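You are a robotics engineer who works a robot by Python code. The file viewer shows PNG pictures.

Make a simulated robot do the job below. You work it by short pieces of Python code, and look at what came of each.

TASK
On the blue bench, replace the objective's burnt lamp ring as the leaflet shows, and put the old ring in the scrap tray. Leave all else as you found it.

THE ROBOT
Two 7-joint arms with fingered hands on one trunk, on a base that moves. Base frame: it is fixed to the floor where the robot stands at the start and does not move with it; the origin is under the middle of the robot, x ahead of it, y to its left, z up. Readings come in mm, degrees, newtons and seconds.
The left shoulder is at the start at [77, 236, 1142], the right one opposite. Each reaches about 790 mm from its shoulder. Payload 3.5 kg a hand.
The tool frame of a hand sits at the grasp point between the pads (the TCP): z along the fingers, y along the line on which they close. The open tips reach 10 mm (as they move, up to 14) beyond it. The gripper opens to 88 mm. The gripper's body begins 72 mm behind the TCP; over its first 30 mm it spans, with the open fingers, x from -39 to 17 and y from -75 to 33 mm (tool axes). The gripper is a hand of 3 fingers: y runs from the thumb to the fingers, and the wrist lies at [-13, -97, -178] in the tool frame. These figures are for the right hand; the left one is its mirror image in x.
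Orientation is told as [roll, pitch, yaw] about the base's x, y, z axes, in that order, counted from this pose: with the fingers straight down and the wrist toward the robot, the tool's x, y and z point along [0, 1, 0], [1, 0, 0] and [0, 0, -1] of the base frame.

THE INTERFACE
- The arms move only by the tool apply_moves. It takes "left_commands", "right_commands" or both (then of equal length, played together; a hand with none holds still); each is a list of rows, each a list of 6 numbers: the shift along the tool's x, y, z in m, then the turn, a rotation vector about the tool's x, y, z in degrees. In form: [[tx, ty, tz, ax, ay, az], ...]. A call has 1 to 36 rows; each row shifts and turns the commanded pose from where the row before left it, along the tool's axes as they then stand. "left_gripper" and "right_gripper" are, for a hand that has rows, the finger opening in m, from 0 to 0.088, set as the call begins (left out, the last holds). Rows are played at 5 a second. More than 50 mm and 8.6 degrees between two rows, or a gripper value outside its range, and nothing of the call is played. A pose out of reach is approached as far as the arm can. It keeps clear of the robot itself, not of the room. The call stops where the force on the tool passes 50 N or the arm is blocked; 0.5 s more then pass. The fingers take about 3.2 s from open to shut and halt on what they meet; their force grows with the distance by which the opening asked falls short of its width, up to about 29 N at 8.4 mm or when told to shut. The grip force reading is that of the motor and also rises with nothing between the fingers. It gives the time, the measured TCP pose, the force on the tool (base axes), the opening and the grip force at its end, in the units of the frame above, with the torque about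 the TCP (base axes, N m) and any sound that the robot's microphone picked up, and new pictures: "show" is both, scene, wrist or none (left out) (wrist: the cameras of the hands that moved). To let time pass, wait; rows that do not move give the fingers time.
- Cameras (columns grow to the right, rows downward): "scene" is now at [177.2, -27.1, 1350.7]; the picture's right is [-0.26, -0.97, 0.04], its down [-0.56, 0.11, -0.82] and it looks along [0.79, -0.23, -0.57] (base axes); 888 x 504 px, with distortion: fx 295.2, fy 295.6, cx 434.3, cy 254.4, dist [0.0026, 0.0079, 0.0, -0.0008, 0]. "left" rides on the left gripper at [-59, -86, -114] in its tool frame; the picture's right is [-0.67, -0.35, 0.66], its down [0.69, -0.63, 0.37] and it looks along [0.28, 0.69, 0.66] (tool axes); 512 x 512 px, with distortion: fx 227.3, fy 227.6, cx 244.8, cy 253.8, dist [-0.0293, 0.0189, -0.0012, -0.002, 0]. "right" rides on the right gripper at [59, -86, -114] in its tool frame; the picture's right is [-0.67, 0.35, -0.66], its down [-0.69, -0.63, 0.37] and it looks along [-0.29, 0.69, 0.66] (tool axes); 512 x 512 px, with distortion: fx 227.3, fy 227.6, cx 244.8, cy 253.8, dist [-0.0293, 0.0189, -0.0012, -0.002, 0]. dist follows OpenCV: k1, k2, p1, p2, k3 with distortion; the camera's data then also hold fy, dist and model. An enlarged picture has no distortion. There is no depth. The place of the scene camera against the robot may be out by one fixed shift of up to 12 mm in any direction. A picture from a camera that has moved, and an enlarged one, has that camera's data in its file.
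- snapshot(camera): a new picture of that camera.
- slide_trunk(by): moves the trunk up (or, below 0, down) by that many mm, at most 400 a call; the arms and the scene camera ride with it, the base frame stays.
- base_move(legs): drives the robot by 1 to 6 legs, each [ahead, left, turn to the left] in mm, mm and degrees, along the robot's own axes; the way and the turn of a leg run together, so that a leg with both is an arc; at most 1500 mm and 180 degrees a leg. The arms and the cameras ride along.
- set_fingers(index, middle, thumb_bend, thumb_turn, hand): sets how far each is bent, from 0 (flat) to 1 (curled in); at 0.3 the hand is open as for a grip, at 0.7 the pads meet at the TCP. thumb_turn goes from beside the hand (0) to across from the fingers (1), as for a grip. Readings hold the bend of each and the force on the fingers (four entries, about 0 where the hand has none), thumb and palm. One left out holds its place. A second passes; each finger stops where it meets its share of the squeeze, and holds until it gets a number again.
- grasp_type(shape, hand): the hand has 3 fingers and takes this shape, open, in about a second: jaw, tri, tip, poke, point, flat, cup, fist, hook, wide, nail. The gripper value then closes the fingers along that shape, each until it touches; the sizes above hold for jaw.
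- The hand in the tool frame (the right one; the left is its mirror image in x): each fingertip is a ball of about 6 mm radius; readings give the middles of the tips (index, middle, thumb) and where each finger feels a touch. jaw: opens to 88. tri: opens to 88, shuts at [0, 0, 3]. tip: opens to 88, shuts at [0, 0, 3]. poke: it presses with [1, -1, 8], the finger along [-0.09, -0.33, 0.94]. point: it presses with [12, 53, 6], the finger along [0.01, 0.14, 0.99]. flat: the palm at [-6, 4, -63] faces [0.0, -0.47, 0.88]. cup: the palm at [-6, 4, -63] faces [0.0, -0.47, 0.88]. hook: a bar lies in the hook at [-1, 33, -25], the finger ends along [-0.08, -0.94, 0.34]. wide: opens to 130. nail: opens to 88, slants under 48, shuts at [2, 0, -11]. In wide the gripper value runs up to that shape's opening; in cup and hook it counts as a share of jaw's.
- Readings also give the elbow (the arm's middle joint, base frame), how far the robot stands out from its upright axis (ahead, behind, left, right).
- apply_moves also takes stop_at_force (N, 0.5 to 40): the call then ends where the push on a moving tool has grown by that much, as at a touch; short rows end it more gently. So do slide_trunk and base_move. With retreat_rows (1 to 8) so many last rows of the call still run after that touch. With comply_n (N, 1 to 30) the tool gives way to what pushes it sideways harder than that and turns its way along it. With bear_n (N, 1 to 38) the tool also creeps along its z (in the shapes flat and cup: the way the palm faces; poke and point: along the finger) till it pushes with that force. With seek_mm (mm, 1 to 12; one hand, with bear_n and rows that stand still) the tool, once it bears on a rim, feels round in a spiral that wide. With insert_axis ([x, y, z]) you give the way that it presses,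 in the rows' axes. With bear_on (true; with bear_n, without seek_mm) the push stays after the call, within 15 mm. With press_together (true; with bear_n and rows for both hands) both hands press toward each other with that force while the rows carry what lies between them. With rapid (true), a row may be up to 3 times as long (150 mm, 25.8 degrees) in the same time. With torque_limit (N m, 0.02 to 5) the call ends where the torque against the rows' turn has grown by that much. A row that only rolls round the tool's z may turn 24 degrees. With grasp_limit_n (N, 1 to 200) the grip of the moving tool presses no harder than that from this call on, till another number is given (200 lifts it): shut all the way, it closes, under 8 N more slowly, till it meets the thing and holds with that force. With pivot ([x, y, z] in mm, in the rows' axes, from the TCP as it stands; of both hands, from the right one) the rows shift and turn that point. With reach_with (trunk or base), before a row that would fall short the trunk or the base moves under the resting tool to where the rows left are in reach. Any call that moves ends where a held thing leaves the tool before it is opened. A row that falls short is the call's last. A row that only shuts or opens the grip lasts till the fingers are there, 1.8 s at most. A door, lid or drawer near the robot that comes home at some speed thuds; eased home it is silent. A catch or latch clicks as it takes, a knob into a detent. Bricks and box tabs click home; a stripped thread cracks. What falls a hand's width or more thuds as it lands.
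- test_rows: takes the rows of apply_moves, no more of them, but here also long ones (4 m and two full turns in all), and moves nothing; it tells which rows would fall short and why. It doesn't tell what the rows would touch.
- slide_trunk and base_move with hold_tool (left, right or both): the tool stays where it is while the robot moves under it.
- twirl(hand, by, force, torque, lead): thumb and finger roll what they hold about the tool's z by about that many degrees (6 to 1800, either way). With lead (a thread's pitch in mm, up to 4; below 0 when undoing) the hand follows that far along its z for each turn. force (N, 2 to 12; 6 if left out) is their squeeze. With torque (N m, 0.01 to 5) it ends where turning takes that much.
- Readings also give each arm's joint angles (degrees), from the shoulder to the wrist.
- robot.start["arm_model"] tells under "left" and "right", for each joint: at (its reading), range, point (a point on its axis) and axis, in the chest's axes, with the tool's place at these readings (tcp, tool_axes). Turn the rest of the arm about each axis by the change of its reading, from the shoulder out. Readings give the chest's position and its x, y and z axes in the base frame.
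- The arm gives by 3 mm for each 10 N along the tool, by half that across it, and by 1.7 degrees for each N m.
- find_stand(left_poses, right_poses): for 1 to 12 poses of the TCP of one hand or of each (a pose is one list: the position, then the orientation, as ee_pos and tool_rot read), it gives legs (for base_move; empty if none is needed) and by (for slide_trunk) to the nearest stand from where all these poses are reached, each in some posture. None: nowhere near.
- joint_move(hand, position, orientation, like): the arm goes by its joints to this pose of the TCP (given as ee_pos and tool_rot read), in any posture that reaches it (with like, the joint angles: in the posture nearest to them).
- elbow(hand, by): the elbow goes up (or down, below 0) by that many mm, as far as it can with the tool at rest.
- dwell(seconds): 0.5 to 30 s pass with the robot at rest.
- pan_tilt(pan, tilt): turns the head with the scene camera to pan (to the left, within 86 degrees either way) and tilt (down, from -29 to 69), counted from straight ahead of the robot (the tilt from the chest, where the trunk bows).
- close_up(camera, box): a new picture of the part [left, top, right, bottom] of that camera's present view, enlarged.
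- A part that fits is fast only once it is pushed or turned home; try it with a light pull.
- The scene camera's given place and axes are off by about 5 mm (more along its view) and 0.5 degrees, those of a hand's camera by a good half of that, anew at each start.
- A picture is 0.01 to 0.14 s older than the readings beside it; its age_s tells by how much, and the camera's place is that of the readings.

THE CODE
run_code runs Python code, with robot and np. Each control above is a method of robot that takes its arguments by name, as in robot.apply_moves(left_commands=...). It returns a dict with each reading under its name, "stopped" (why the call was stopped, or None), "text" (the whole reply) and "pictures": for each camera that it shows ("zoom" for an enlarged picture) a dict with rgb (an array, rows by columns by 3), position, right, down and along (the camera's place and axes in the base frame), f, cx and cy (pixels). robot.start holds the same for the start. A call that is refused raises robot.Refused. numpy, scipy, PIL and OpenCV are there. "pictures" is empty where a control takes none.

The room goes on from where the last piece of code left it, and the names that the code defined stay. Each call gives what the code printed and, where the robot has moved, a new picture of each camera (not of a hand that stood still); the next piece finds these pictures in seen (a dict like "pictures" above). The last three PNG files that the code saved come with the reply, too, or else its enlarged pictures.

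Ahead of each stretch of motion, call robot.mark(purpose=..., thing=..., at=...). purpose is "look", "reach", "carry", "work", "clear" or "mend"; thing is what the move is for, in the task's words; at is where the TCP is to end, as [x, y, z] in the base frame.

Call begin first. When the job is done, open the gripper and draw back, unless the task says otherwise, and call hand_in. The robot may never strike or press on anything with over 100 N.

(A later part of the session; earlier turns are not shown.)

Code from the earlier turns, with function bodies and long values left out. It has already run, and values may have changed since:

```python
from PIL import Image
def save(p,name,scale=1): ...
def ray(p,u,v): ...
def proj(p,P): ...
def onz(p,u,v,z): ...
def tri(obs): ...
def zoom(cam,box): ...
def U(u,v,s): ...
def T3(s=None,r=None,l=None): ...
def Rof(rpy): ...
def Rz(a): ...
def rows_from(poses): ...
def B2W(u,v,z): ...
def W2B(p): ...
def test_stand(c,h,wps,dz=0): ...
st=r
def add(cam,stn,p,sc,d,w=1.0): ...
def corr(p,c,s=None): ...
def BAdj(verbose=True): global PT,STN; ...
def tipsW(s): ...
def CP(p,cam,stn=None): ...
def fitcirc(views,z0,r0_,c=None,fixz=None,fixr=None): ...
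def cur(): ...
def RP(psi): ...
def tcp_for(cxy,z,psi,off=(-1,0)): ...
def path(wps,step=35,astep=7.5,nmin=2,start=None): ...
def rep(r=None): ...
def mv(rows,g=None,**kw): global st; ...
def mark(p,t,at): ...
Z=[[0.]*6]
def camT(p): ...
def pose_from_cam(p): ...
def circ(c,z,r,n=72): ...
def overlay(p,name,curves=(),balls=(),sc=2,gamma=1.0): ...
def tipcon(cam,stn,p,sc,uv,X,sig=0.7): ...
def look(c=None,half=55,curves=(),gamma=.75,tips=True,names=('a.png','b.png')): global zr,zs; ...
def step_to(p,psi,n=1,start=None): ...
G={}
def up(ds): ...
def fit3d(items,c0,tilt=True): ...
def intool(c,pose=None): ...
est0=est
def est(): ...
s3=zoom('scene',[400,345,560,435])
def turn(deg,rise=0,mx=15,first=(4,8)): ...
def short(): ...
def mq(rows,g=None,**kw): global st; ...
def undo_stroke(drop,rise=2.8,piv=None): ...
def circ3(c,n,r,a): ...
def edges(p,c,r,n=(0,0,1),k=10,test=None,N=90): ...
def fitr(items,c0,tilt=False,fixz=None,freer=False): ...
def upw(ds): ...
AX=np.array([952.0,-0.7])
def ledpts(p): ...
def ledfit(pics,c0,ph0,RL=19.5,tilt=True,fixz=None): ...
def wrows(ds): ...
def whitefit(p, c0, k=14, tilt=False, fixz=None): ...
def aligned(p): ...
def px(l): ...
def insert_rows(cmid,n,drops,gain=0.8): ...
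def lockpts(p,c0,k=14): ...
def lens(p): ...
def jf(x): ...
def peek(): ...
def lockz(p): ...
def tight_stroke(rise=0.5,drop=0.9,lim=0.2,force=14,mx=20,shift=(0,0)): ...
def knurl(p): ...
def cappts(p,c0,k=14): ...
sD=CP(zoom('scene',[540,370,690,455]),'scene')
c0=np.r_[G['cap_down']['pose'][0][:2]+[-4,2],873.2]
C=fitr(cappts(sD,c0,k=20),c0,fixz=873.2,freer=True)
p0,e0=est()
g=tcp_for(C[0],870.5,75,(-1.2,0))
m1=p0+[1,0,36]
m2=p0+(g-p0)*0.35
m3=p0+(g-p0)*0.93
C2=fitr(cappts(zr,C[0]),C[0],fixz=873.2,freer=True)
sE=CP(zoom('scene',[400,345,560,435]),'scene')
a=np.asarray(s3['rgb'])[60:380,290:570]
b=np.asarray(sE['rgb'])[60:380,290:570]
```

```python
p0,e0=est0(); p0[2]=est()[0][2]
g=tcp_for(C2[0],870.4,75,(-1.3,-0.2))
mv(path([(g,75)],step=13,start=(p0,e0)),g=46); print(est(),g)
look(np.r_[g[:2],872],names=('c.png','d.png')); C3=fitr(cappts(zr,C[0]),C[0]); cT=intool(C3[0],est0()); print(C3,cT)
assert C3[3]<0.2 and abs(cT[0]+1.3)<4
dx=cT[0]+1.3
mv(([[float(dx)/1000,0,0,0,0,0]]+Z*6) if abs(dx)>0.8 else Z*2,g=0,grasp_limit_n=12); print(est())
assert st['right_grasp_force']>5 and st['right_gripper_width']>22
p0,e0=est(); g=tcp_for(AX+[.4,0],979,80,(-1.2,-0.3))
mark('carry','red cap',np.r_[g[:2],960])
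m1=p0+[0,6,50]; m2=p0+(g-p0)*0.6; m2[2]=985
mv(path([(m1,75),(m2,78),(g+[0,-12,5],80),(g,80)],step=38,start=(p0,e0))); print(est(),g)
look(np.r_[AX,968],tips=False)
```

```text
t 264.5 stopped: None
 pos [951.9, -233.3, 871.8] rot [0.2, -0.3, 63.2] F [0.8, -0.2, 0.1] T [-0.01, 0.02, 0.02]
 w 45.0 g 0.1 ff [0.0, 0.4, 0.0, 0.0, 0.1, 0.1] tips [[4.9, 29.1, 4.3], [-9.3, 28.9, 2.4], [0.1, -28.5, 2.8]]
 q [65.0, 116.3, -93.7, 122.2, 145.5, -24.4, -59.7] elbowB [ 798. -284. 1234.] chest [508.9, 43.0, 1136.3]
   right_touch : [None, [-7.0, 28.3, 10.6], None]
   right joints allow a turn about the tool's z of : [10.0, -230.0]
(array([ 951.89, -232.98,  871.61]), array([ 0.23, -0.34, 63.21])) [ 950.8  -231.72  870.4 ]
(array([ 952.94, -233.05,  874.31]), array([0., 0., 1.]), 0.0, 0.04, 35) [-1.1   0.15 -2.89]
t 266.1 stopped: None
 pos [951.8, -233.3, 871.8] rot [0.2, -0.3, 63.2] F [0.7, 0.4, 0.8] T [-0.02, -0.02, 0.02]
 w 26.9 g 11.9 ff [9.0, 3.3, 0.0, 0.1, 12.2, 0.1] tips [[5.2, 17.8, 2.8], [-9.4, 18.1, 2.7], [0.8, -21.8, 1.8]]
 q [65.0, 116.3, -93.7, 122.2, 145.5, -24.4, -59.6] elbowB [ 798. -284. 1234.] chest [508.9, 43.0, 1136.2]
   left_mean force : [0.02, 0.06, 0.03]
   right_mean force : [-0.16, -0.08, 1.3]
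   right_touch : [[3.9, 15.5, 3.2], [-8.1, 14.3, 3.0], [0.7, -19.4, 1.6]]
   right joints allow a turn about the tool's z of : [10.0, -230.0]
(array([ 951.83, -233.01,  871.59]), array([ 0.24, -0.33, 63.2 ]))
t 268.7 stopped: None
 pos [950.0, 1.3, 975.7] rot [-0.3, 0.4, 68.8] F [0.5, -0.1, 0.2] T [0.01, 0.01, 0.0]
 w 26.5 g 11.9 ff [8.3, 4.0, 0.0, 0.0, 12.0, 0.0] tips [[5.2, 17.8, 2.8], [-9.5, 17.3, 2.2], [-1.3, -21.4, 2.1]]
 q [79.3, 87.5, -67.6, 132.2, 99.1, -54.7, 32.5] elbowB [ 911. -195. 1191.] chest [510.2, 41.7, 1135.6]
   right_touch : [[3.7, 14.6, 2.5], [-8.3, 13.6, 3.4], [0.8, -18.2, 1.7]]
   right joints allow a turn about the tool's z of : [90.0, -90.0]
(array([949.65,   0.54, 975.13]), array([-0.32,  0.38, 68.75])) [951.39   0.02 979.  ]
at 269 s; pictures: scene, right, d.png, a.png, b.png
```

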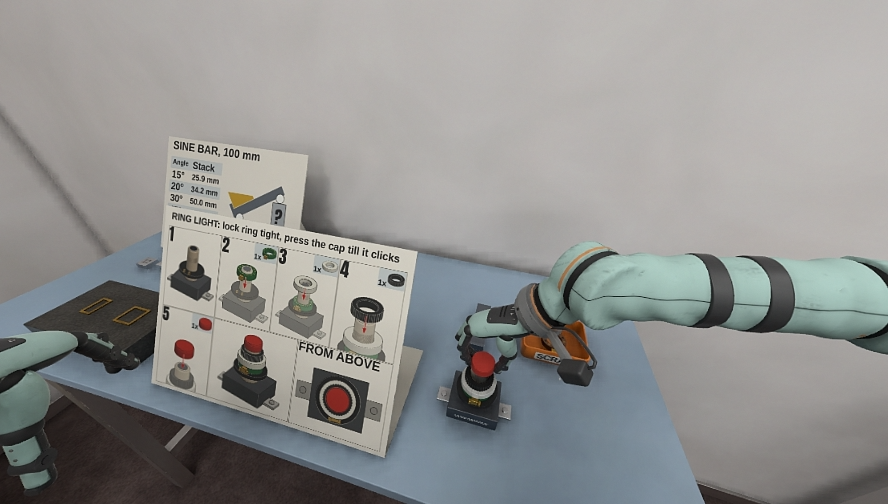

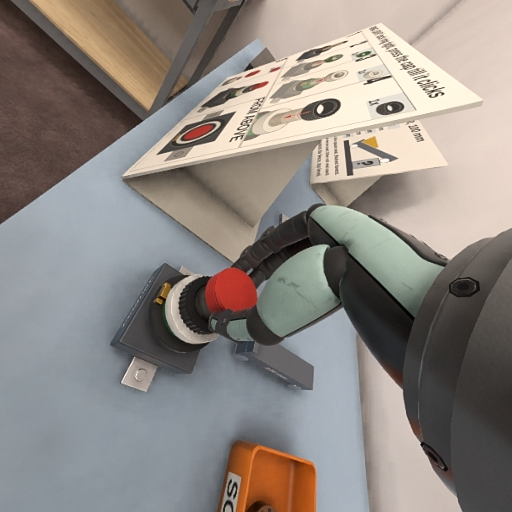

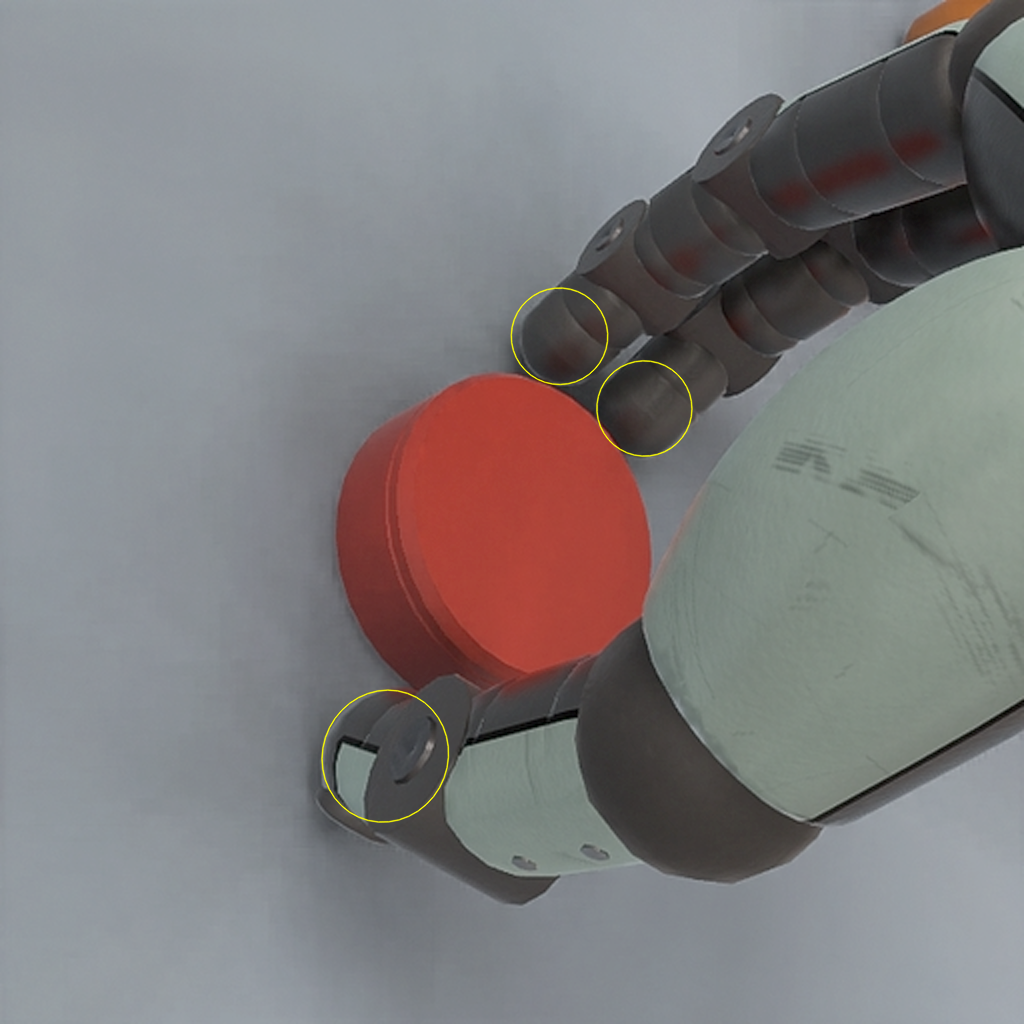

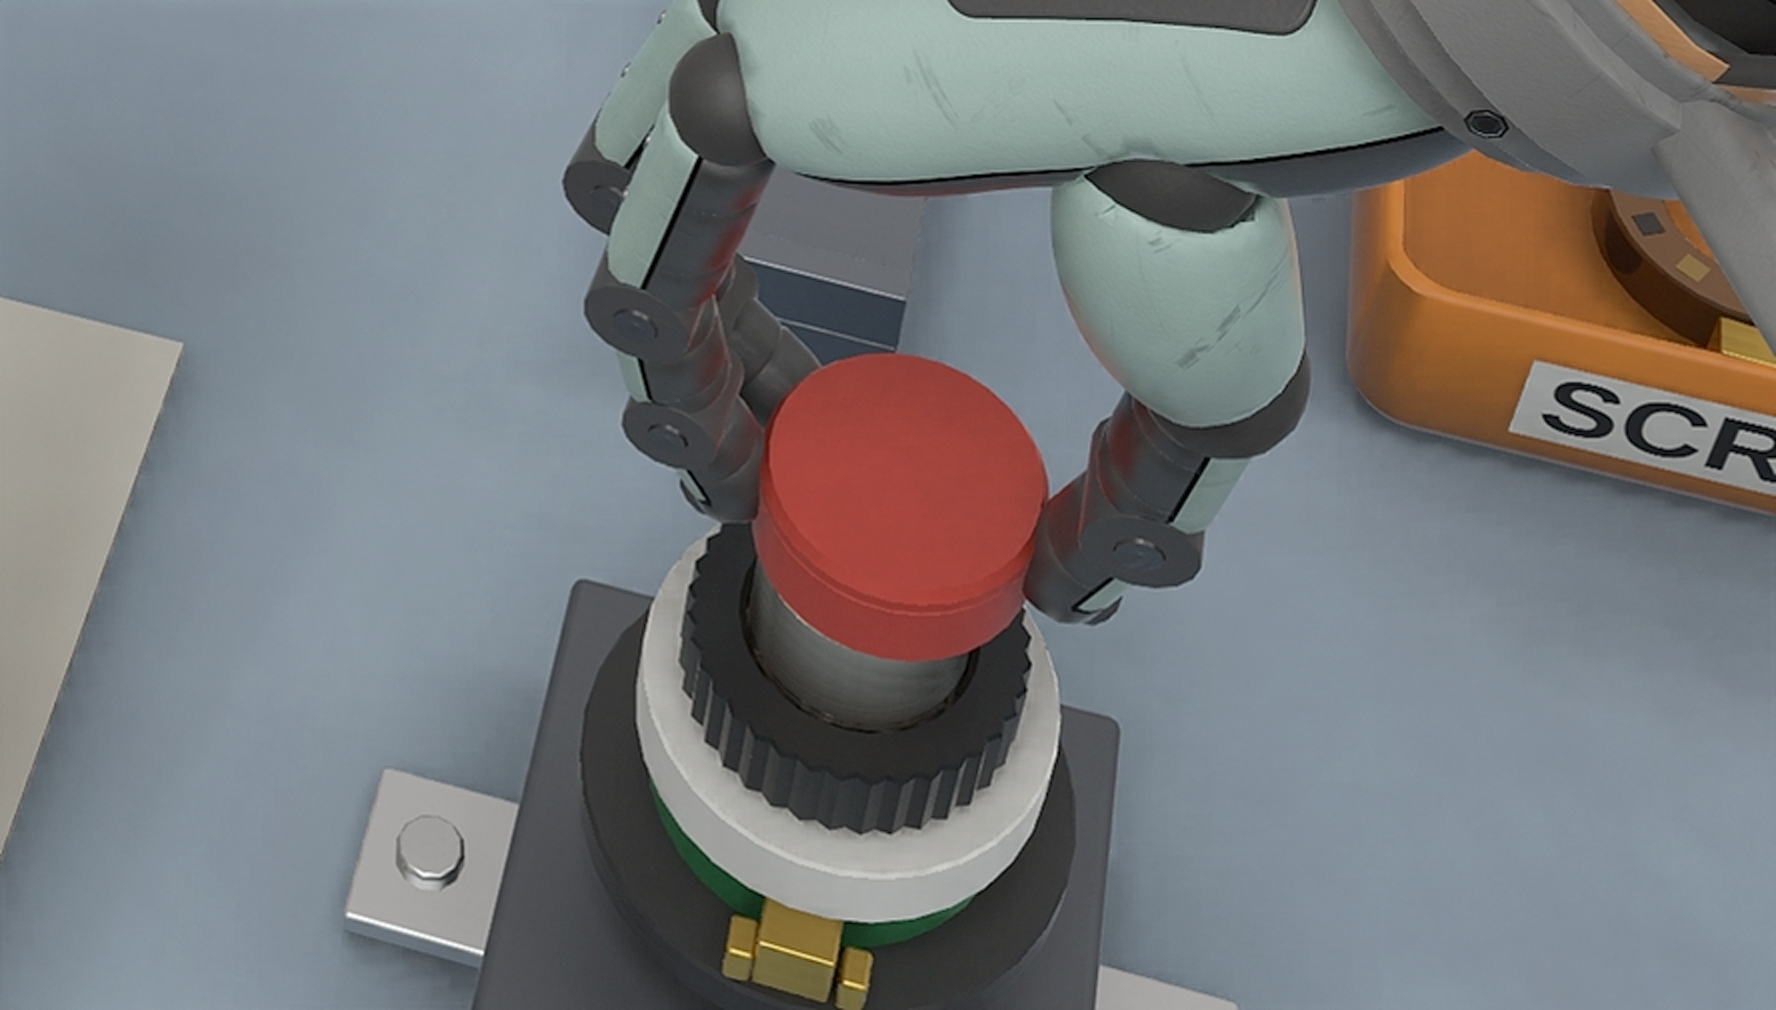

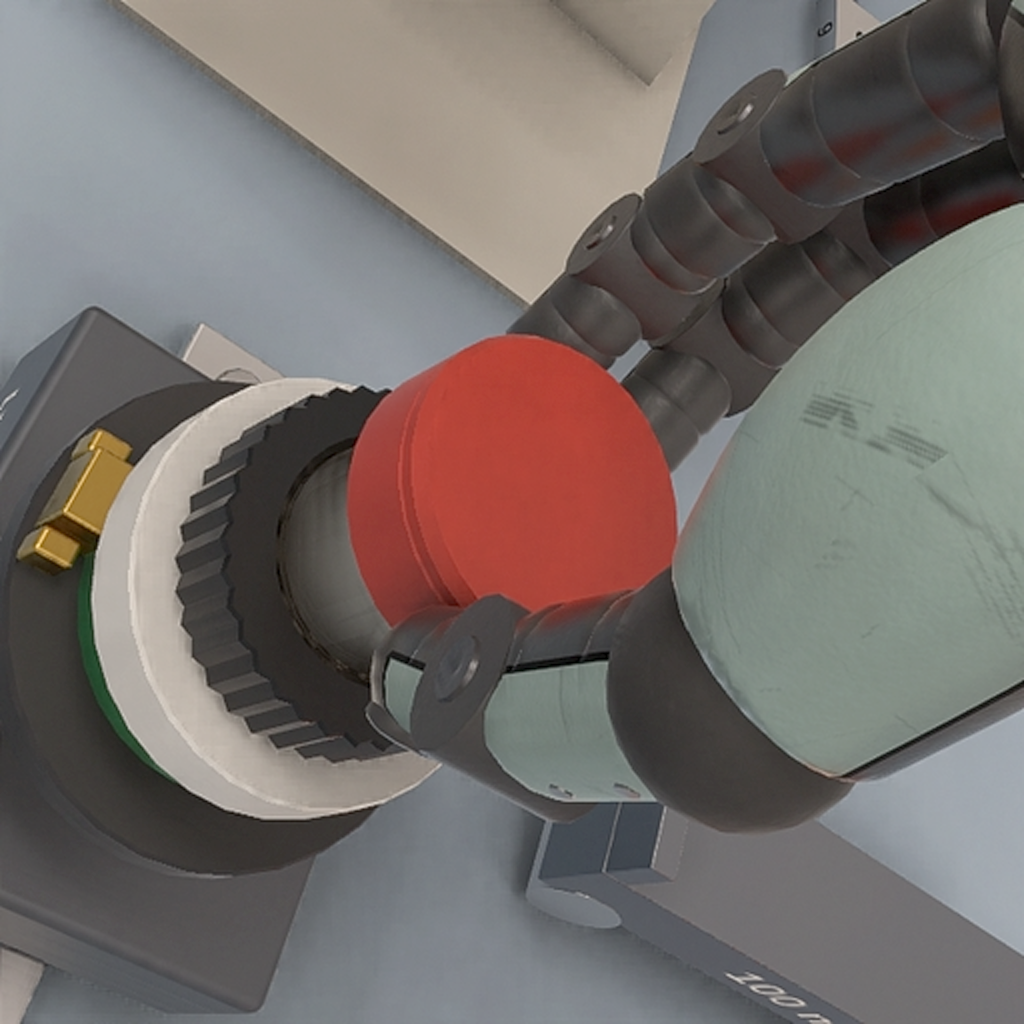

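```python
import inspect
c0=np.array([950.5,-0.5,978])
print(fitr(cappts(zs,c0)+cappts(zr,c0),c0,tilt=True))
print(est(), est0())
```

```text
(array([951.35,  -2.12, 977.53]), array([ 0.01, -0.01,  1.  ]), 0.0, 0.08, 61)
(array([949.65,   0.54, 975.13]), array([-0.32,  0.38, 68.75])) (array([949.3 ,  -0.23, 974.55]), array([-0.35,  0.36, 68.69]))
at 269 s; pictures: none, as the robot has not moved
```

```python
for nm,p in (('s',zs),('r',zr)):
    it=cappts(p,c0)
    print(nm,[len(i[1]) for i in it])
    for z in (977.5,978,978.5):
        print(z,fitr(it,c0,fixz=z))
c1=np.array([951.35,-2.12,977.53])
cur=[circ(c1-[0,0,.9],17.4),circ(c1-[0,0,13.2],17.4),circ([952,-0.7,960.4],14),circ([952,-0.7,943],14)]
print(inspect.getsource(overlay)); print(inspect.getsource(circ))
overlay(zs,'a.png',cur,[],gamma=.75); overlay(zr,'b.png',cur,[],gamma=.75)
```

```text
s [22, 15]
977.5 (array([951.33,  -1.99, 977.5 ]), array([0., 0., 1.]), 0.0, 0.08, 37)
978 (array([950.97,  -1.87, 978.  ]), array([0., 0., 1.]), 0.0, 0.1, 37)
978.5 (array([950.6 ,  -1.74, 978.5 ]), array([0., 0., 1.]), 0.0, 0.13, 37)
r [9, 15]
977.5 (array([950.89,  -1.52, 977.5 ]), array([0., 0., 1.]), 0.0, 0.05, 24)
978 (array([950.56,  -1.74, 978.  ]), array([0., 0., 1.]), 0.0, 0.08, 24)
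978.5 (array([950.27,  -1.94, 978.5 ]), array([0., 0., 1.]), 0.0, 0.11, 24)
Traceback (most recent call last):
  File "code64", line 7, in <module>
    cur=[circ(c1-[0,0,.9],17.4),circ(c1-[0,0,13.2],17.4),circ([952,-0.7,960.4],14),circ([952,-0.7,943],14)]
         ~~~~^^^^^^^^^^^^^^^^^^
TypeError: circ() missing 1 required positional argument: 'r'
at 269 s; pictures: none, as the robot has not moved
```

```python
c1=np.array([950.9,-1.8,977.9])
cur=[circ(c1[:2],c1[2]-.9,17.4),circ(c1[:2],c1[2]-13.2,17.4),circ(AX,959.4,14),circ(AX,943,14)]
overlay(zs,'a.png',cur,[],gamma=.75); overlay(zr,'b.png',cur,[],gamma=.75)
```

```text
at 269 s; pictures: a.png, b.png
```

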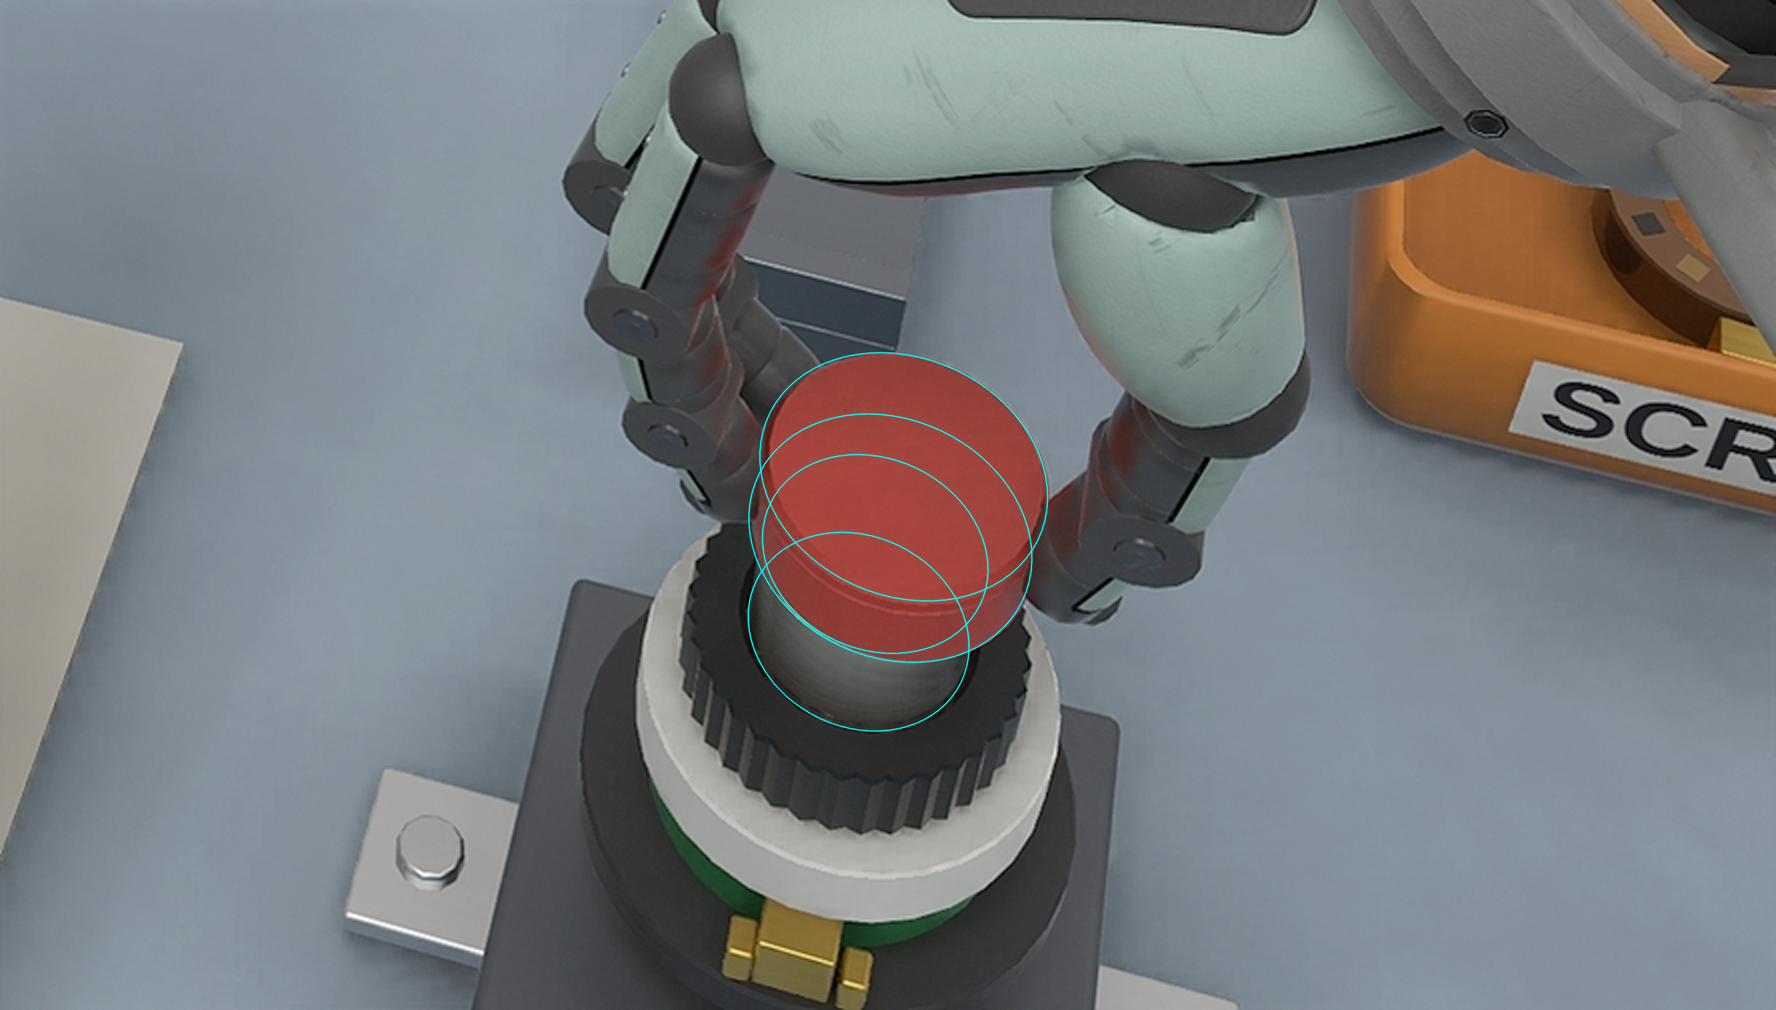

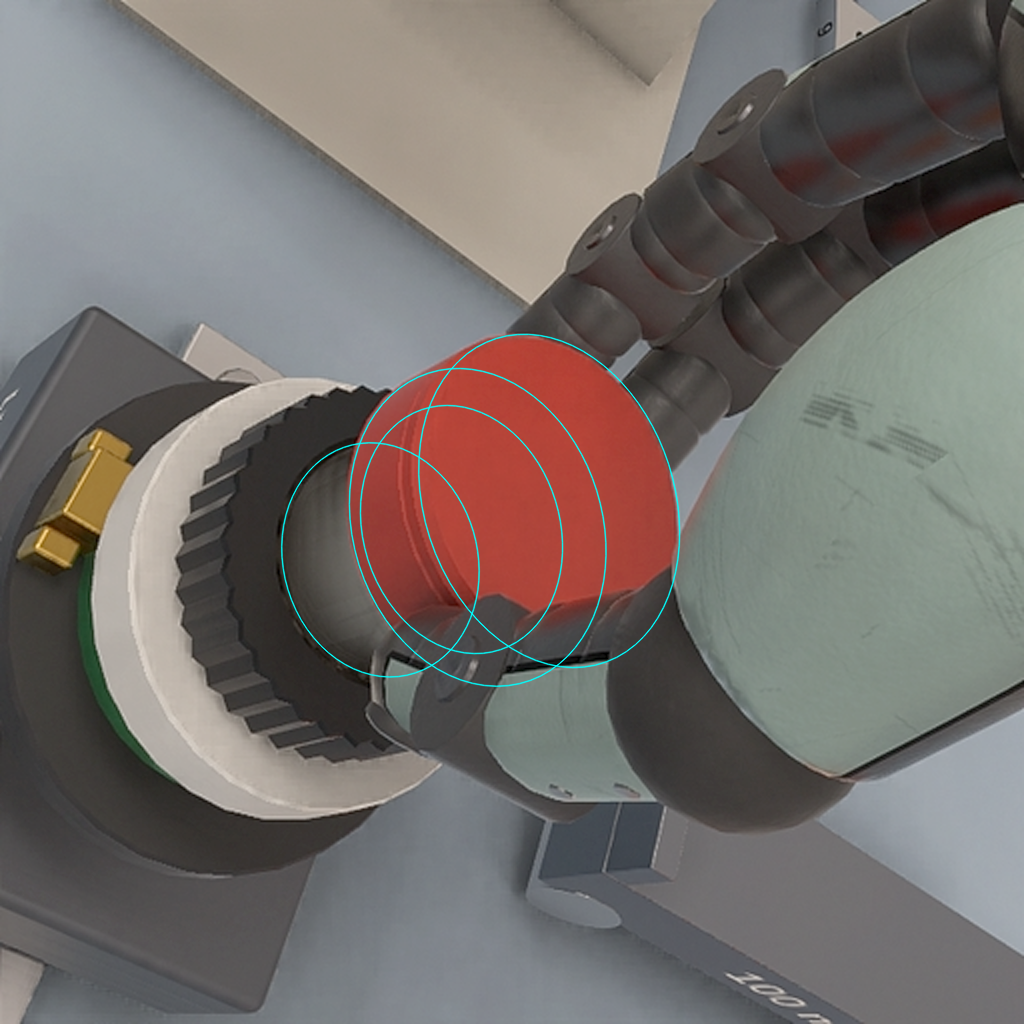

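```python
mark('carry','red cap',[951.1,1.3,960])
mv(wrows([(1.4,0.8,-2),(0,0,-2.5),(0,0,-2.5),(0,0,-2.5),(0,0,-2.5),(0,0,-2),(0,0,-2)]),stop_at_force=5)
print(est())
look([952,-0.7,955])
```

```text
t 270.4 stopped: None
 pos [951.7, 1.3, 961.8] rot [-0.4, 0.3, 68.6] F [-0.2, -0.4, -0.1] T [0.05, 0.01, 0.03]
 w 26.1 g 11.6 ff [8.3, 3.8, 0.0, 0.0, 12.0, 0.1] tips [[5.2, 17.8, 2.8], [-9.5, 17.3, 2.2], [-1.1, -21.9, 2.9]]
 q [77.5, 86.3, -68.2, 131.6, 96.0, -53.4, 32.7] elbowB [ 914. -190. 1185.] chest [510.3, 41.7, 1135.6]
   right_touch : [[3.9, 15.1, 3.0], [-7.7, 13.9, 3.5], [0.4, -19.8, 2.5]]
   right joints allow a turn about the tool's z of : [90.0, -90.0]
(array([951.64,   1.49, 961.38]), array([-0.35,  0.31, 68.62]))
at 270 s; pictures: scene, right, a.png, b.png
```

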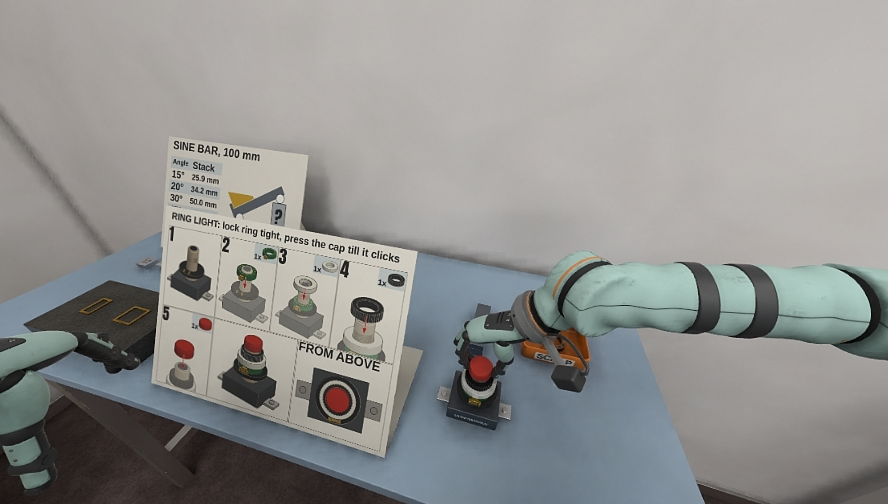

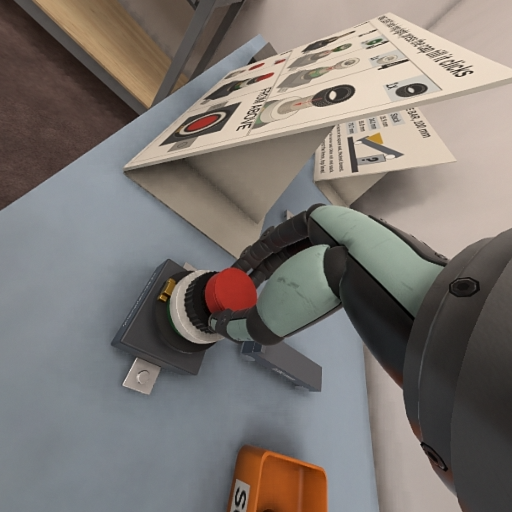

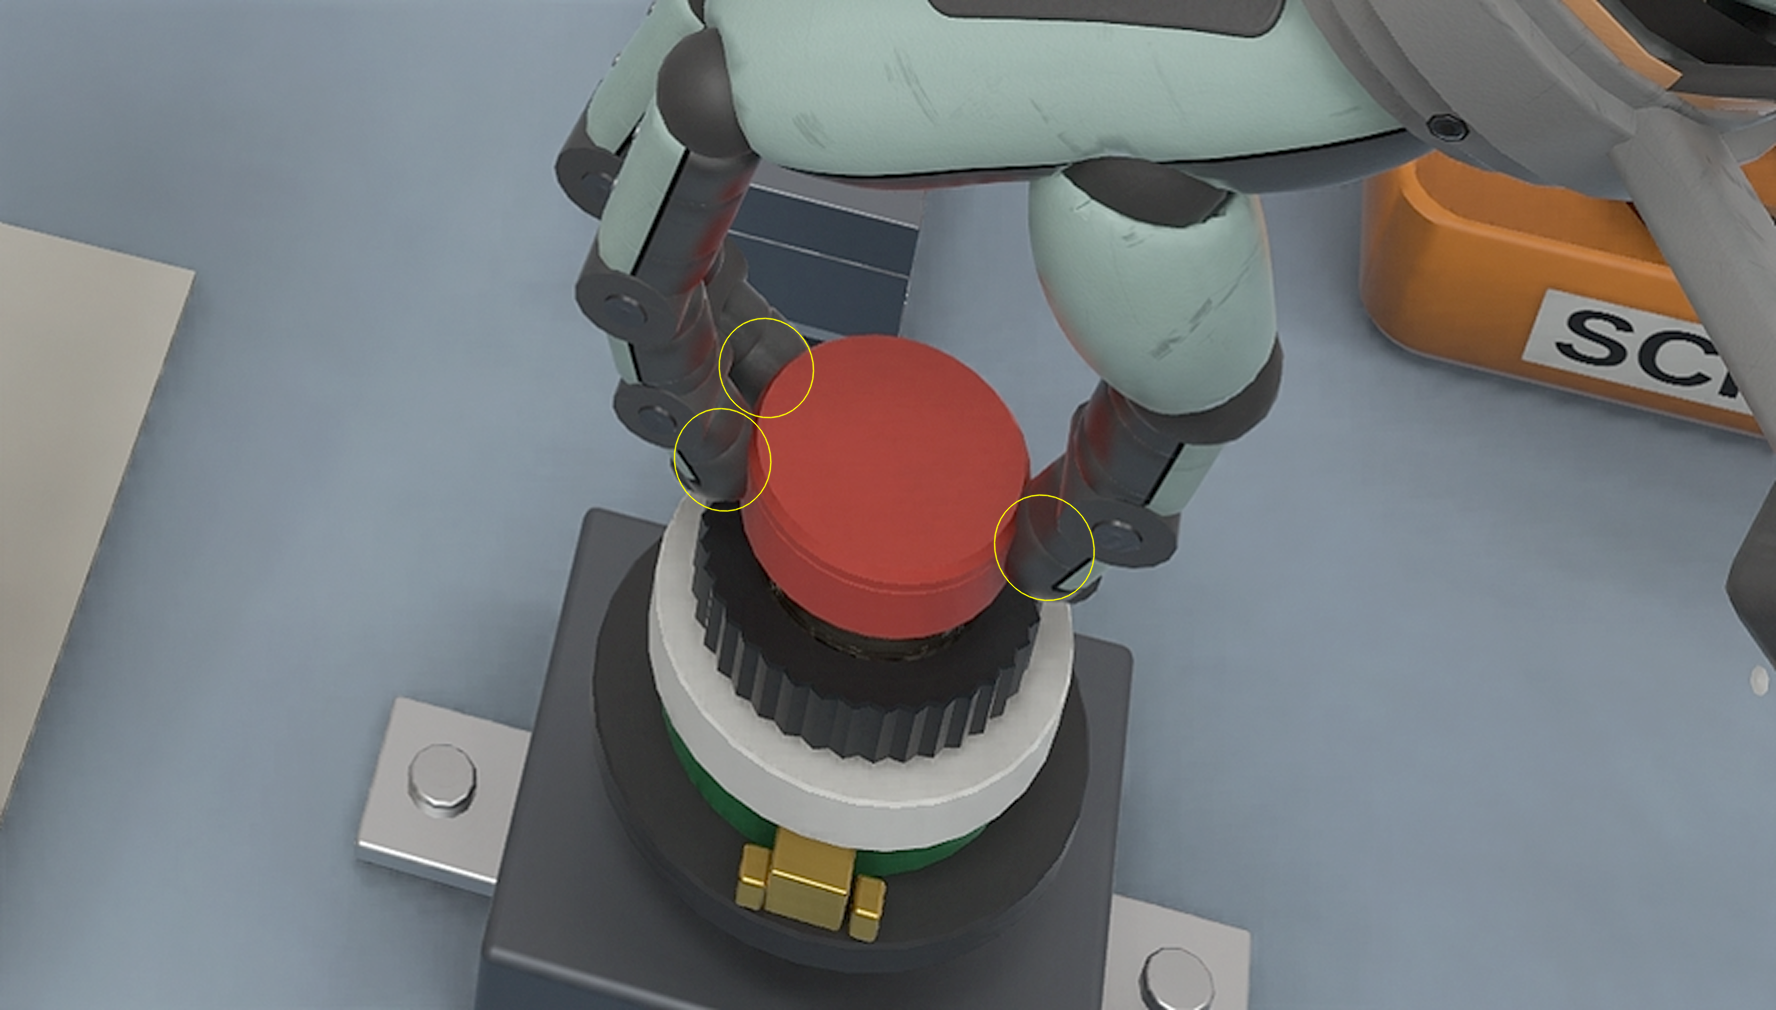

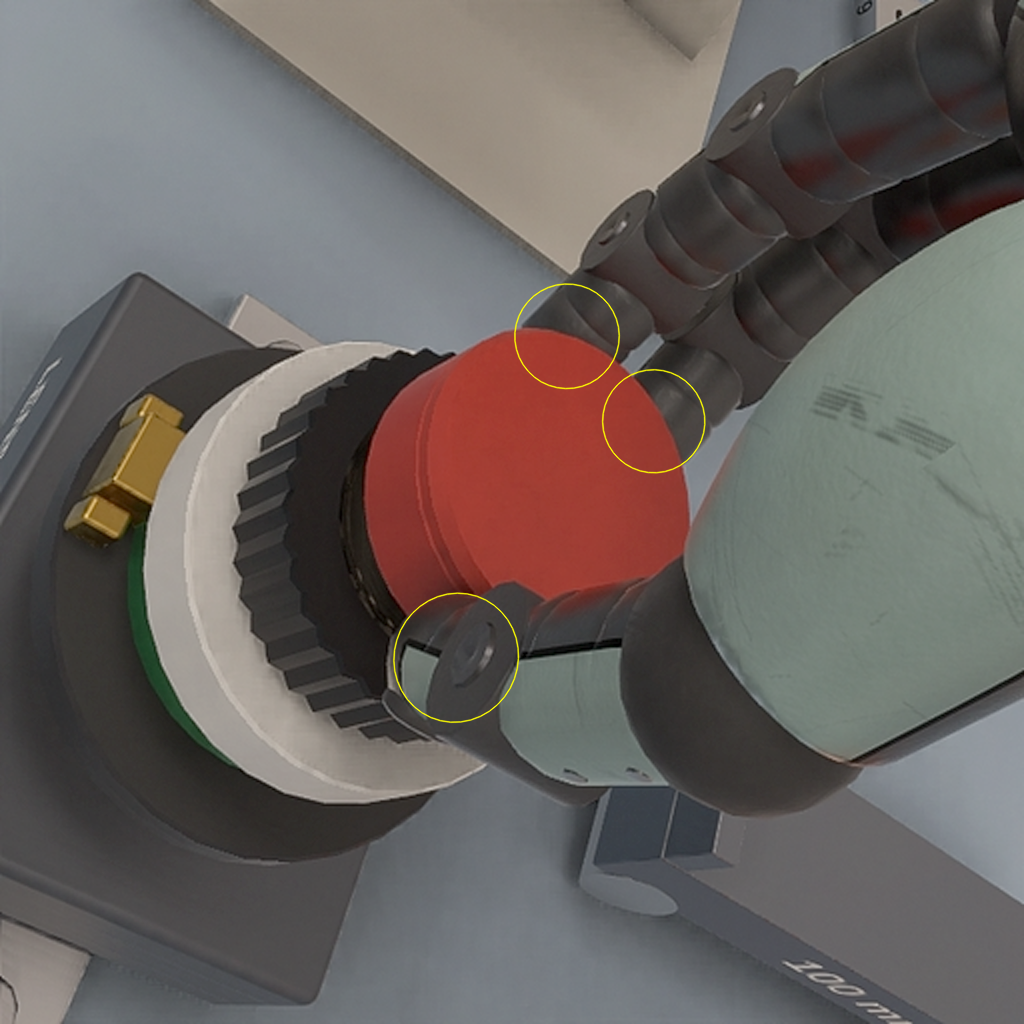

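```python
mark('work','red cap',[951.6,1.4,959])
mv(up([0,-1.5,-1.5,-1.5,-1.5,-1.5,-1.5,-1]),g=0,grasp_limit_n=24,stop_at_force=18)
print(st['text'])
look([952,-0.7,955])
c=np.array([952.2,-0.7,963.5])
print(fitr(cappts(zs,c)+cappts(zr,c),c))
```

```text
t 272.7 stopped: stopped in row 8 (right hand): the force on the tool changed by as much as was asked; the commanded pose now lies on the row's line, as far along as the tool got
 pos [952.8, 1.6, 957.7] rot [-0.6, 0.0, 68.7] F [1.0, 1.9, 5.2] T [0.03, -0.06, 0.03]
 w 22.1 g 23.4 ff [18.4, 8.3, 0.0, 0.0, 24.5, 0.1] tips [[3.5, 16.8, 3.0], [-10.4, 16.0, 3.2], [-0.1, -21.7, 2.4]]
 q [76.7, 86.4, -68.1, 131.7, 94.9, -52.7, 32.6] elbowB [ 912. -190. 1181.] chest [509.9, 42.2, 1135.5]
   right_touch : [[4.0, 15.5, 2.8], [-7.9, 13.5, 3.0], [0.5, -18.8, 2.0]]
   right joints allow a turn about the tool's z of : [80.0, -90.0]
   heard : snap
   stopped in row 8 (right hand) : the force on the tool changed by as much as was asked; the commanded pose now lies on the row's line, as far along as the tool got
clock: 272.7
left_ee_pos: [800.6, 371.6, 1068.1]
left_tool_rot: [0.0, 0.1, 18.7]
left_force: [-0.4, 0.2, -0.6]
left_wrist_torque: [0.0, 0.01, 0.04]
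left_gripper_width: 87.9
left_grasp_force: 0.0
left_shape: jaw
left_bend: [0.3, 0.3, 0.3, 0.97]
left_finger forces: [0.1, 0.0, 0.0, 0.1, 0.0, 0.0]
left_fingertips: [[-4.5, 49.3, 1.6], [8.8, 50.3, 3.3], [-0.3, -50.4, 0.7]]
left_joint angles: [75.3, 85.1, -36.9, 141.7, 113.7, -110.1, 110.7]
left_elbow: [538.6, 579.4, 1190.0]
right_ee_pos: [952.8, 1.6, 957.7]
right_tool_rot: [-0.6, 0.0, 68.7]
right_force: [1.0, 1.9, 5.2]
right_wrist_torque: [0.03, -0.06, 0.03]
right_gripper_width: 22.1
right_grasp_force: 23.4
right_shape: jaw
right_bend: [0.6, 0.62, 0.55, 1.0]
right_finger forces: [18.4, 8.3, 0.0, 0.0, 24.5, 0.1]
right_fingertips: [[3.5, 16.8, 3.0], [-10.4, 16.0, 3.2], [-0.1, -21.7, 2.4]]
right_touch: [[4.0, 15.5, 2.8], [-7.9, 13.5, 3.0], [0.5, -18.8, 2.0]]
right_joint angles: [76.7, 86.4, -68.1, 131.7, 94.9, -52.7, 32.6]
right_elbow: [856.2, -367.8, 1181.2]
right joints allow a turn about the tool's z of: [80.0, -90.0]
trunk travel left (down, up): [-213.0, 241.0]
robot x, y, heading: [487.6, 36.1, 18.7]
stands out: [471.0, 257.0, 562.0, 570.0]
chest position: [509.9, 42.2, 1135.5]
chest axes: [[0.9356, 0.3165, -0.1567], [-0.3205, 0.9472, -0.0003], [0.1484, 0.0505, 0.9876]]
head pan, tilt: [-15.0, 26.1]
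heard: snap
stopped in row 8 (right hand): the force on the tool changed by as much as was asked; the commanded pose now lies on the row's line, as far along as the tool got
(array([952.88,  -0.84, 962.48]), array([0., 0., 1.]), 0.0, 0.09, 32)
at 273 s; pictures: scene, right, a.png, b.png
```

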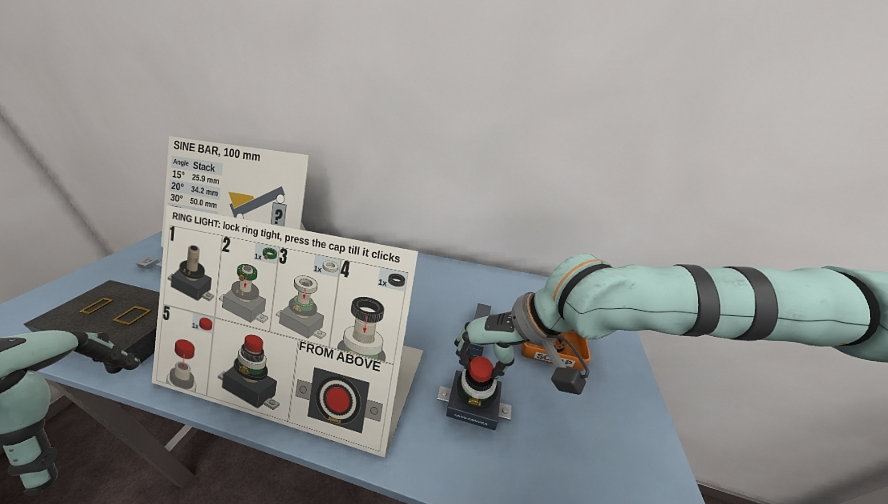

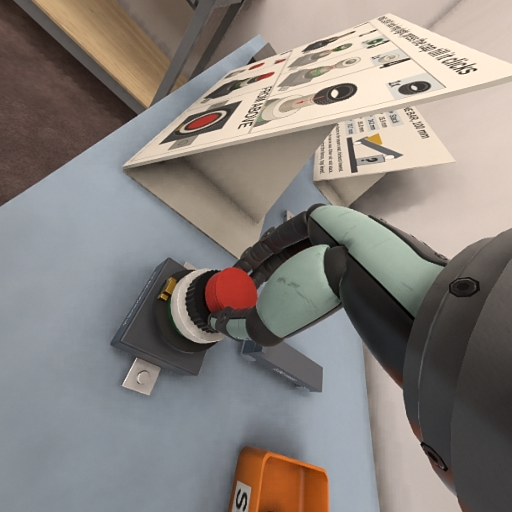

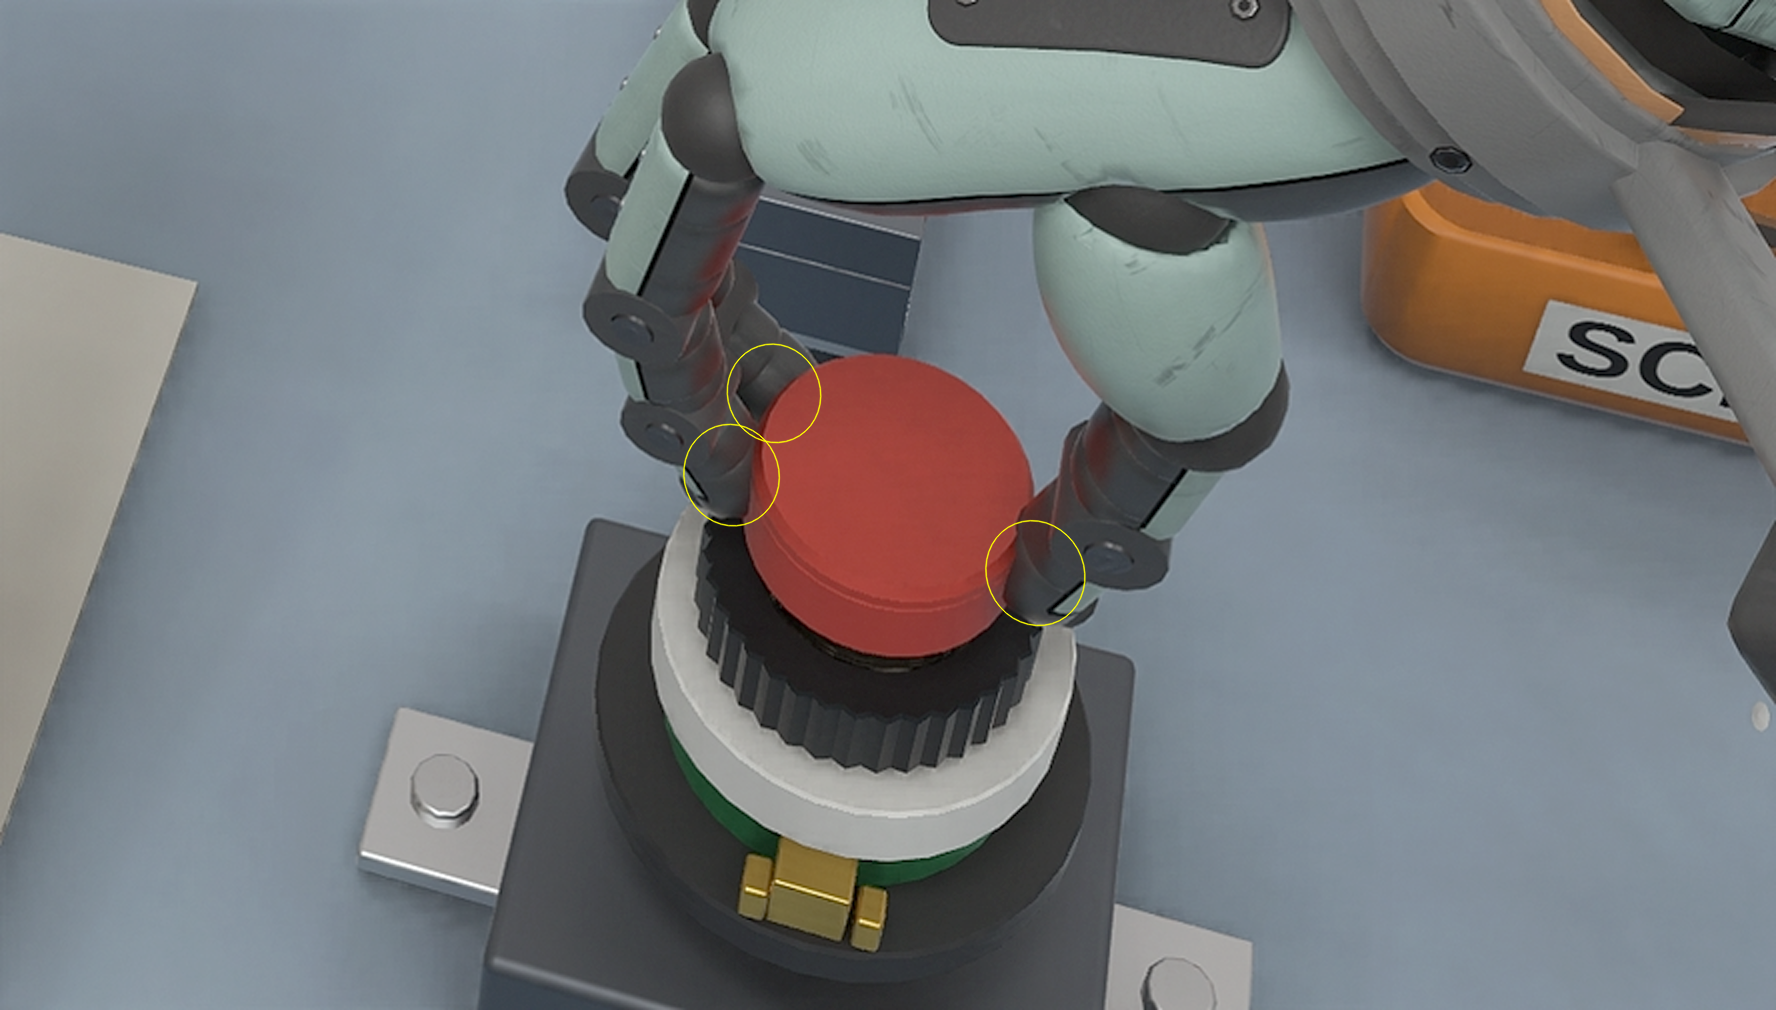

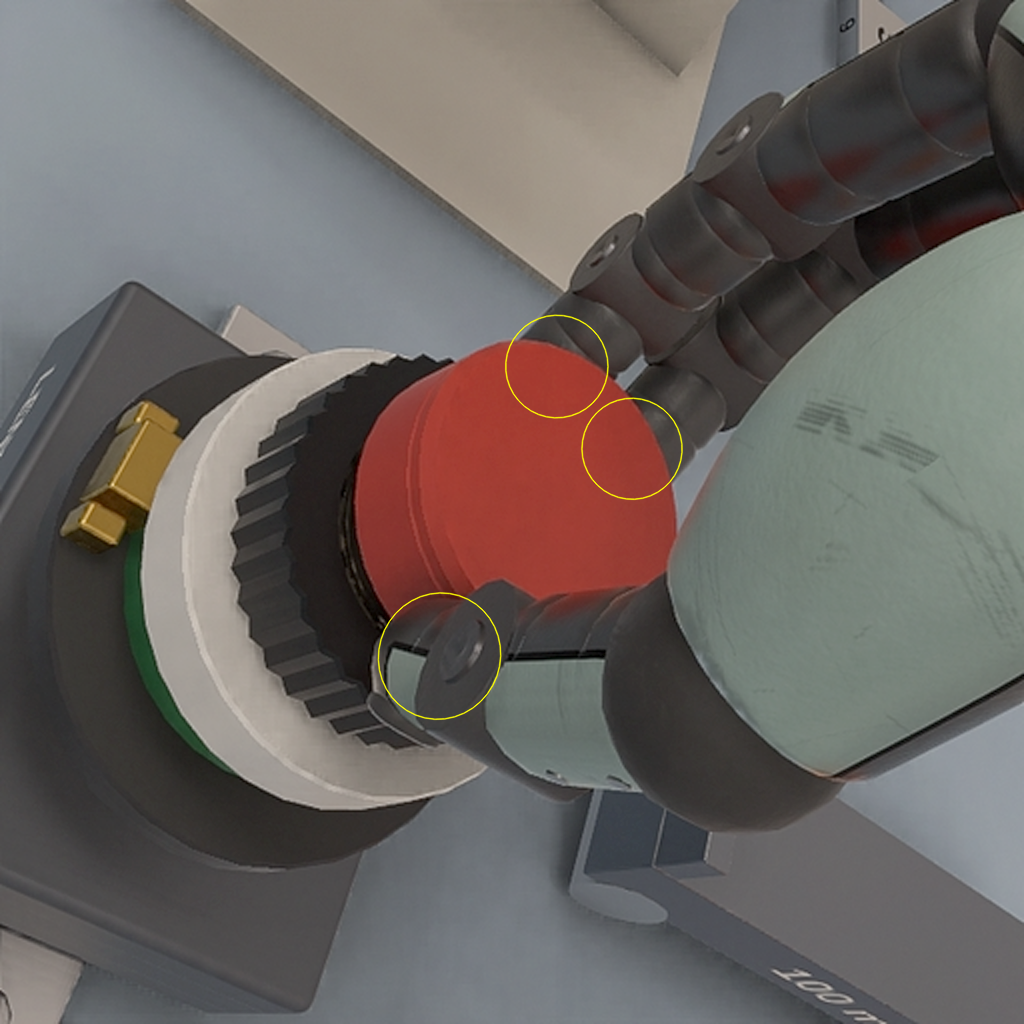

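```python
mark('work','red cap',[952.8,1.6,959])
mv(up([0.9,0.9,0.8,0,0,0]),stop_at_force=9)
print(est())
```

```text
t 274.0 stopped: None
 pos [952.4, 1.0, 959.9] rot [-0.5, 0.0, 68.7] F [-0.8, 2.5, -1.3] T [0.07, -0.03, 0.04]
 w 21.9 g 23.0 ff [18.4, 7.5, 0.0, 0.1, 23.6, 0.0] tips [[3.5, 16.8, 3.0], [-10.4, 16.0, 3.2], [-0.1, -21.7, 2.4]]
 q [76.8, 86.5, -68.1, 131.8, 95.1, -52.7, 32.5] elbowB [ 913. -192. 1183.] chest [509.7, 42.6, 1136.0]
   left_mean force : [-0.42, 0.13, -0.01]
   right_mean force : [-0.17, 2.51, -1.02]
   right_touch : [[3.7, 15.6, 2.6], [-8.3, 12.7, 3.2], [1.7, -18.3, 2.1]]
   right joints allow a turn about the tool's z of : [90.0, -90.0]
(array([952.21,   0.87, 959.13]), array([-0.51,  0.01, 68.68]))
at 274 s; pictures: scene
```

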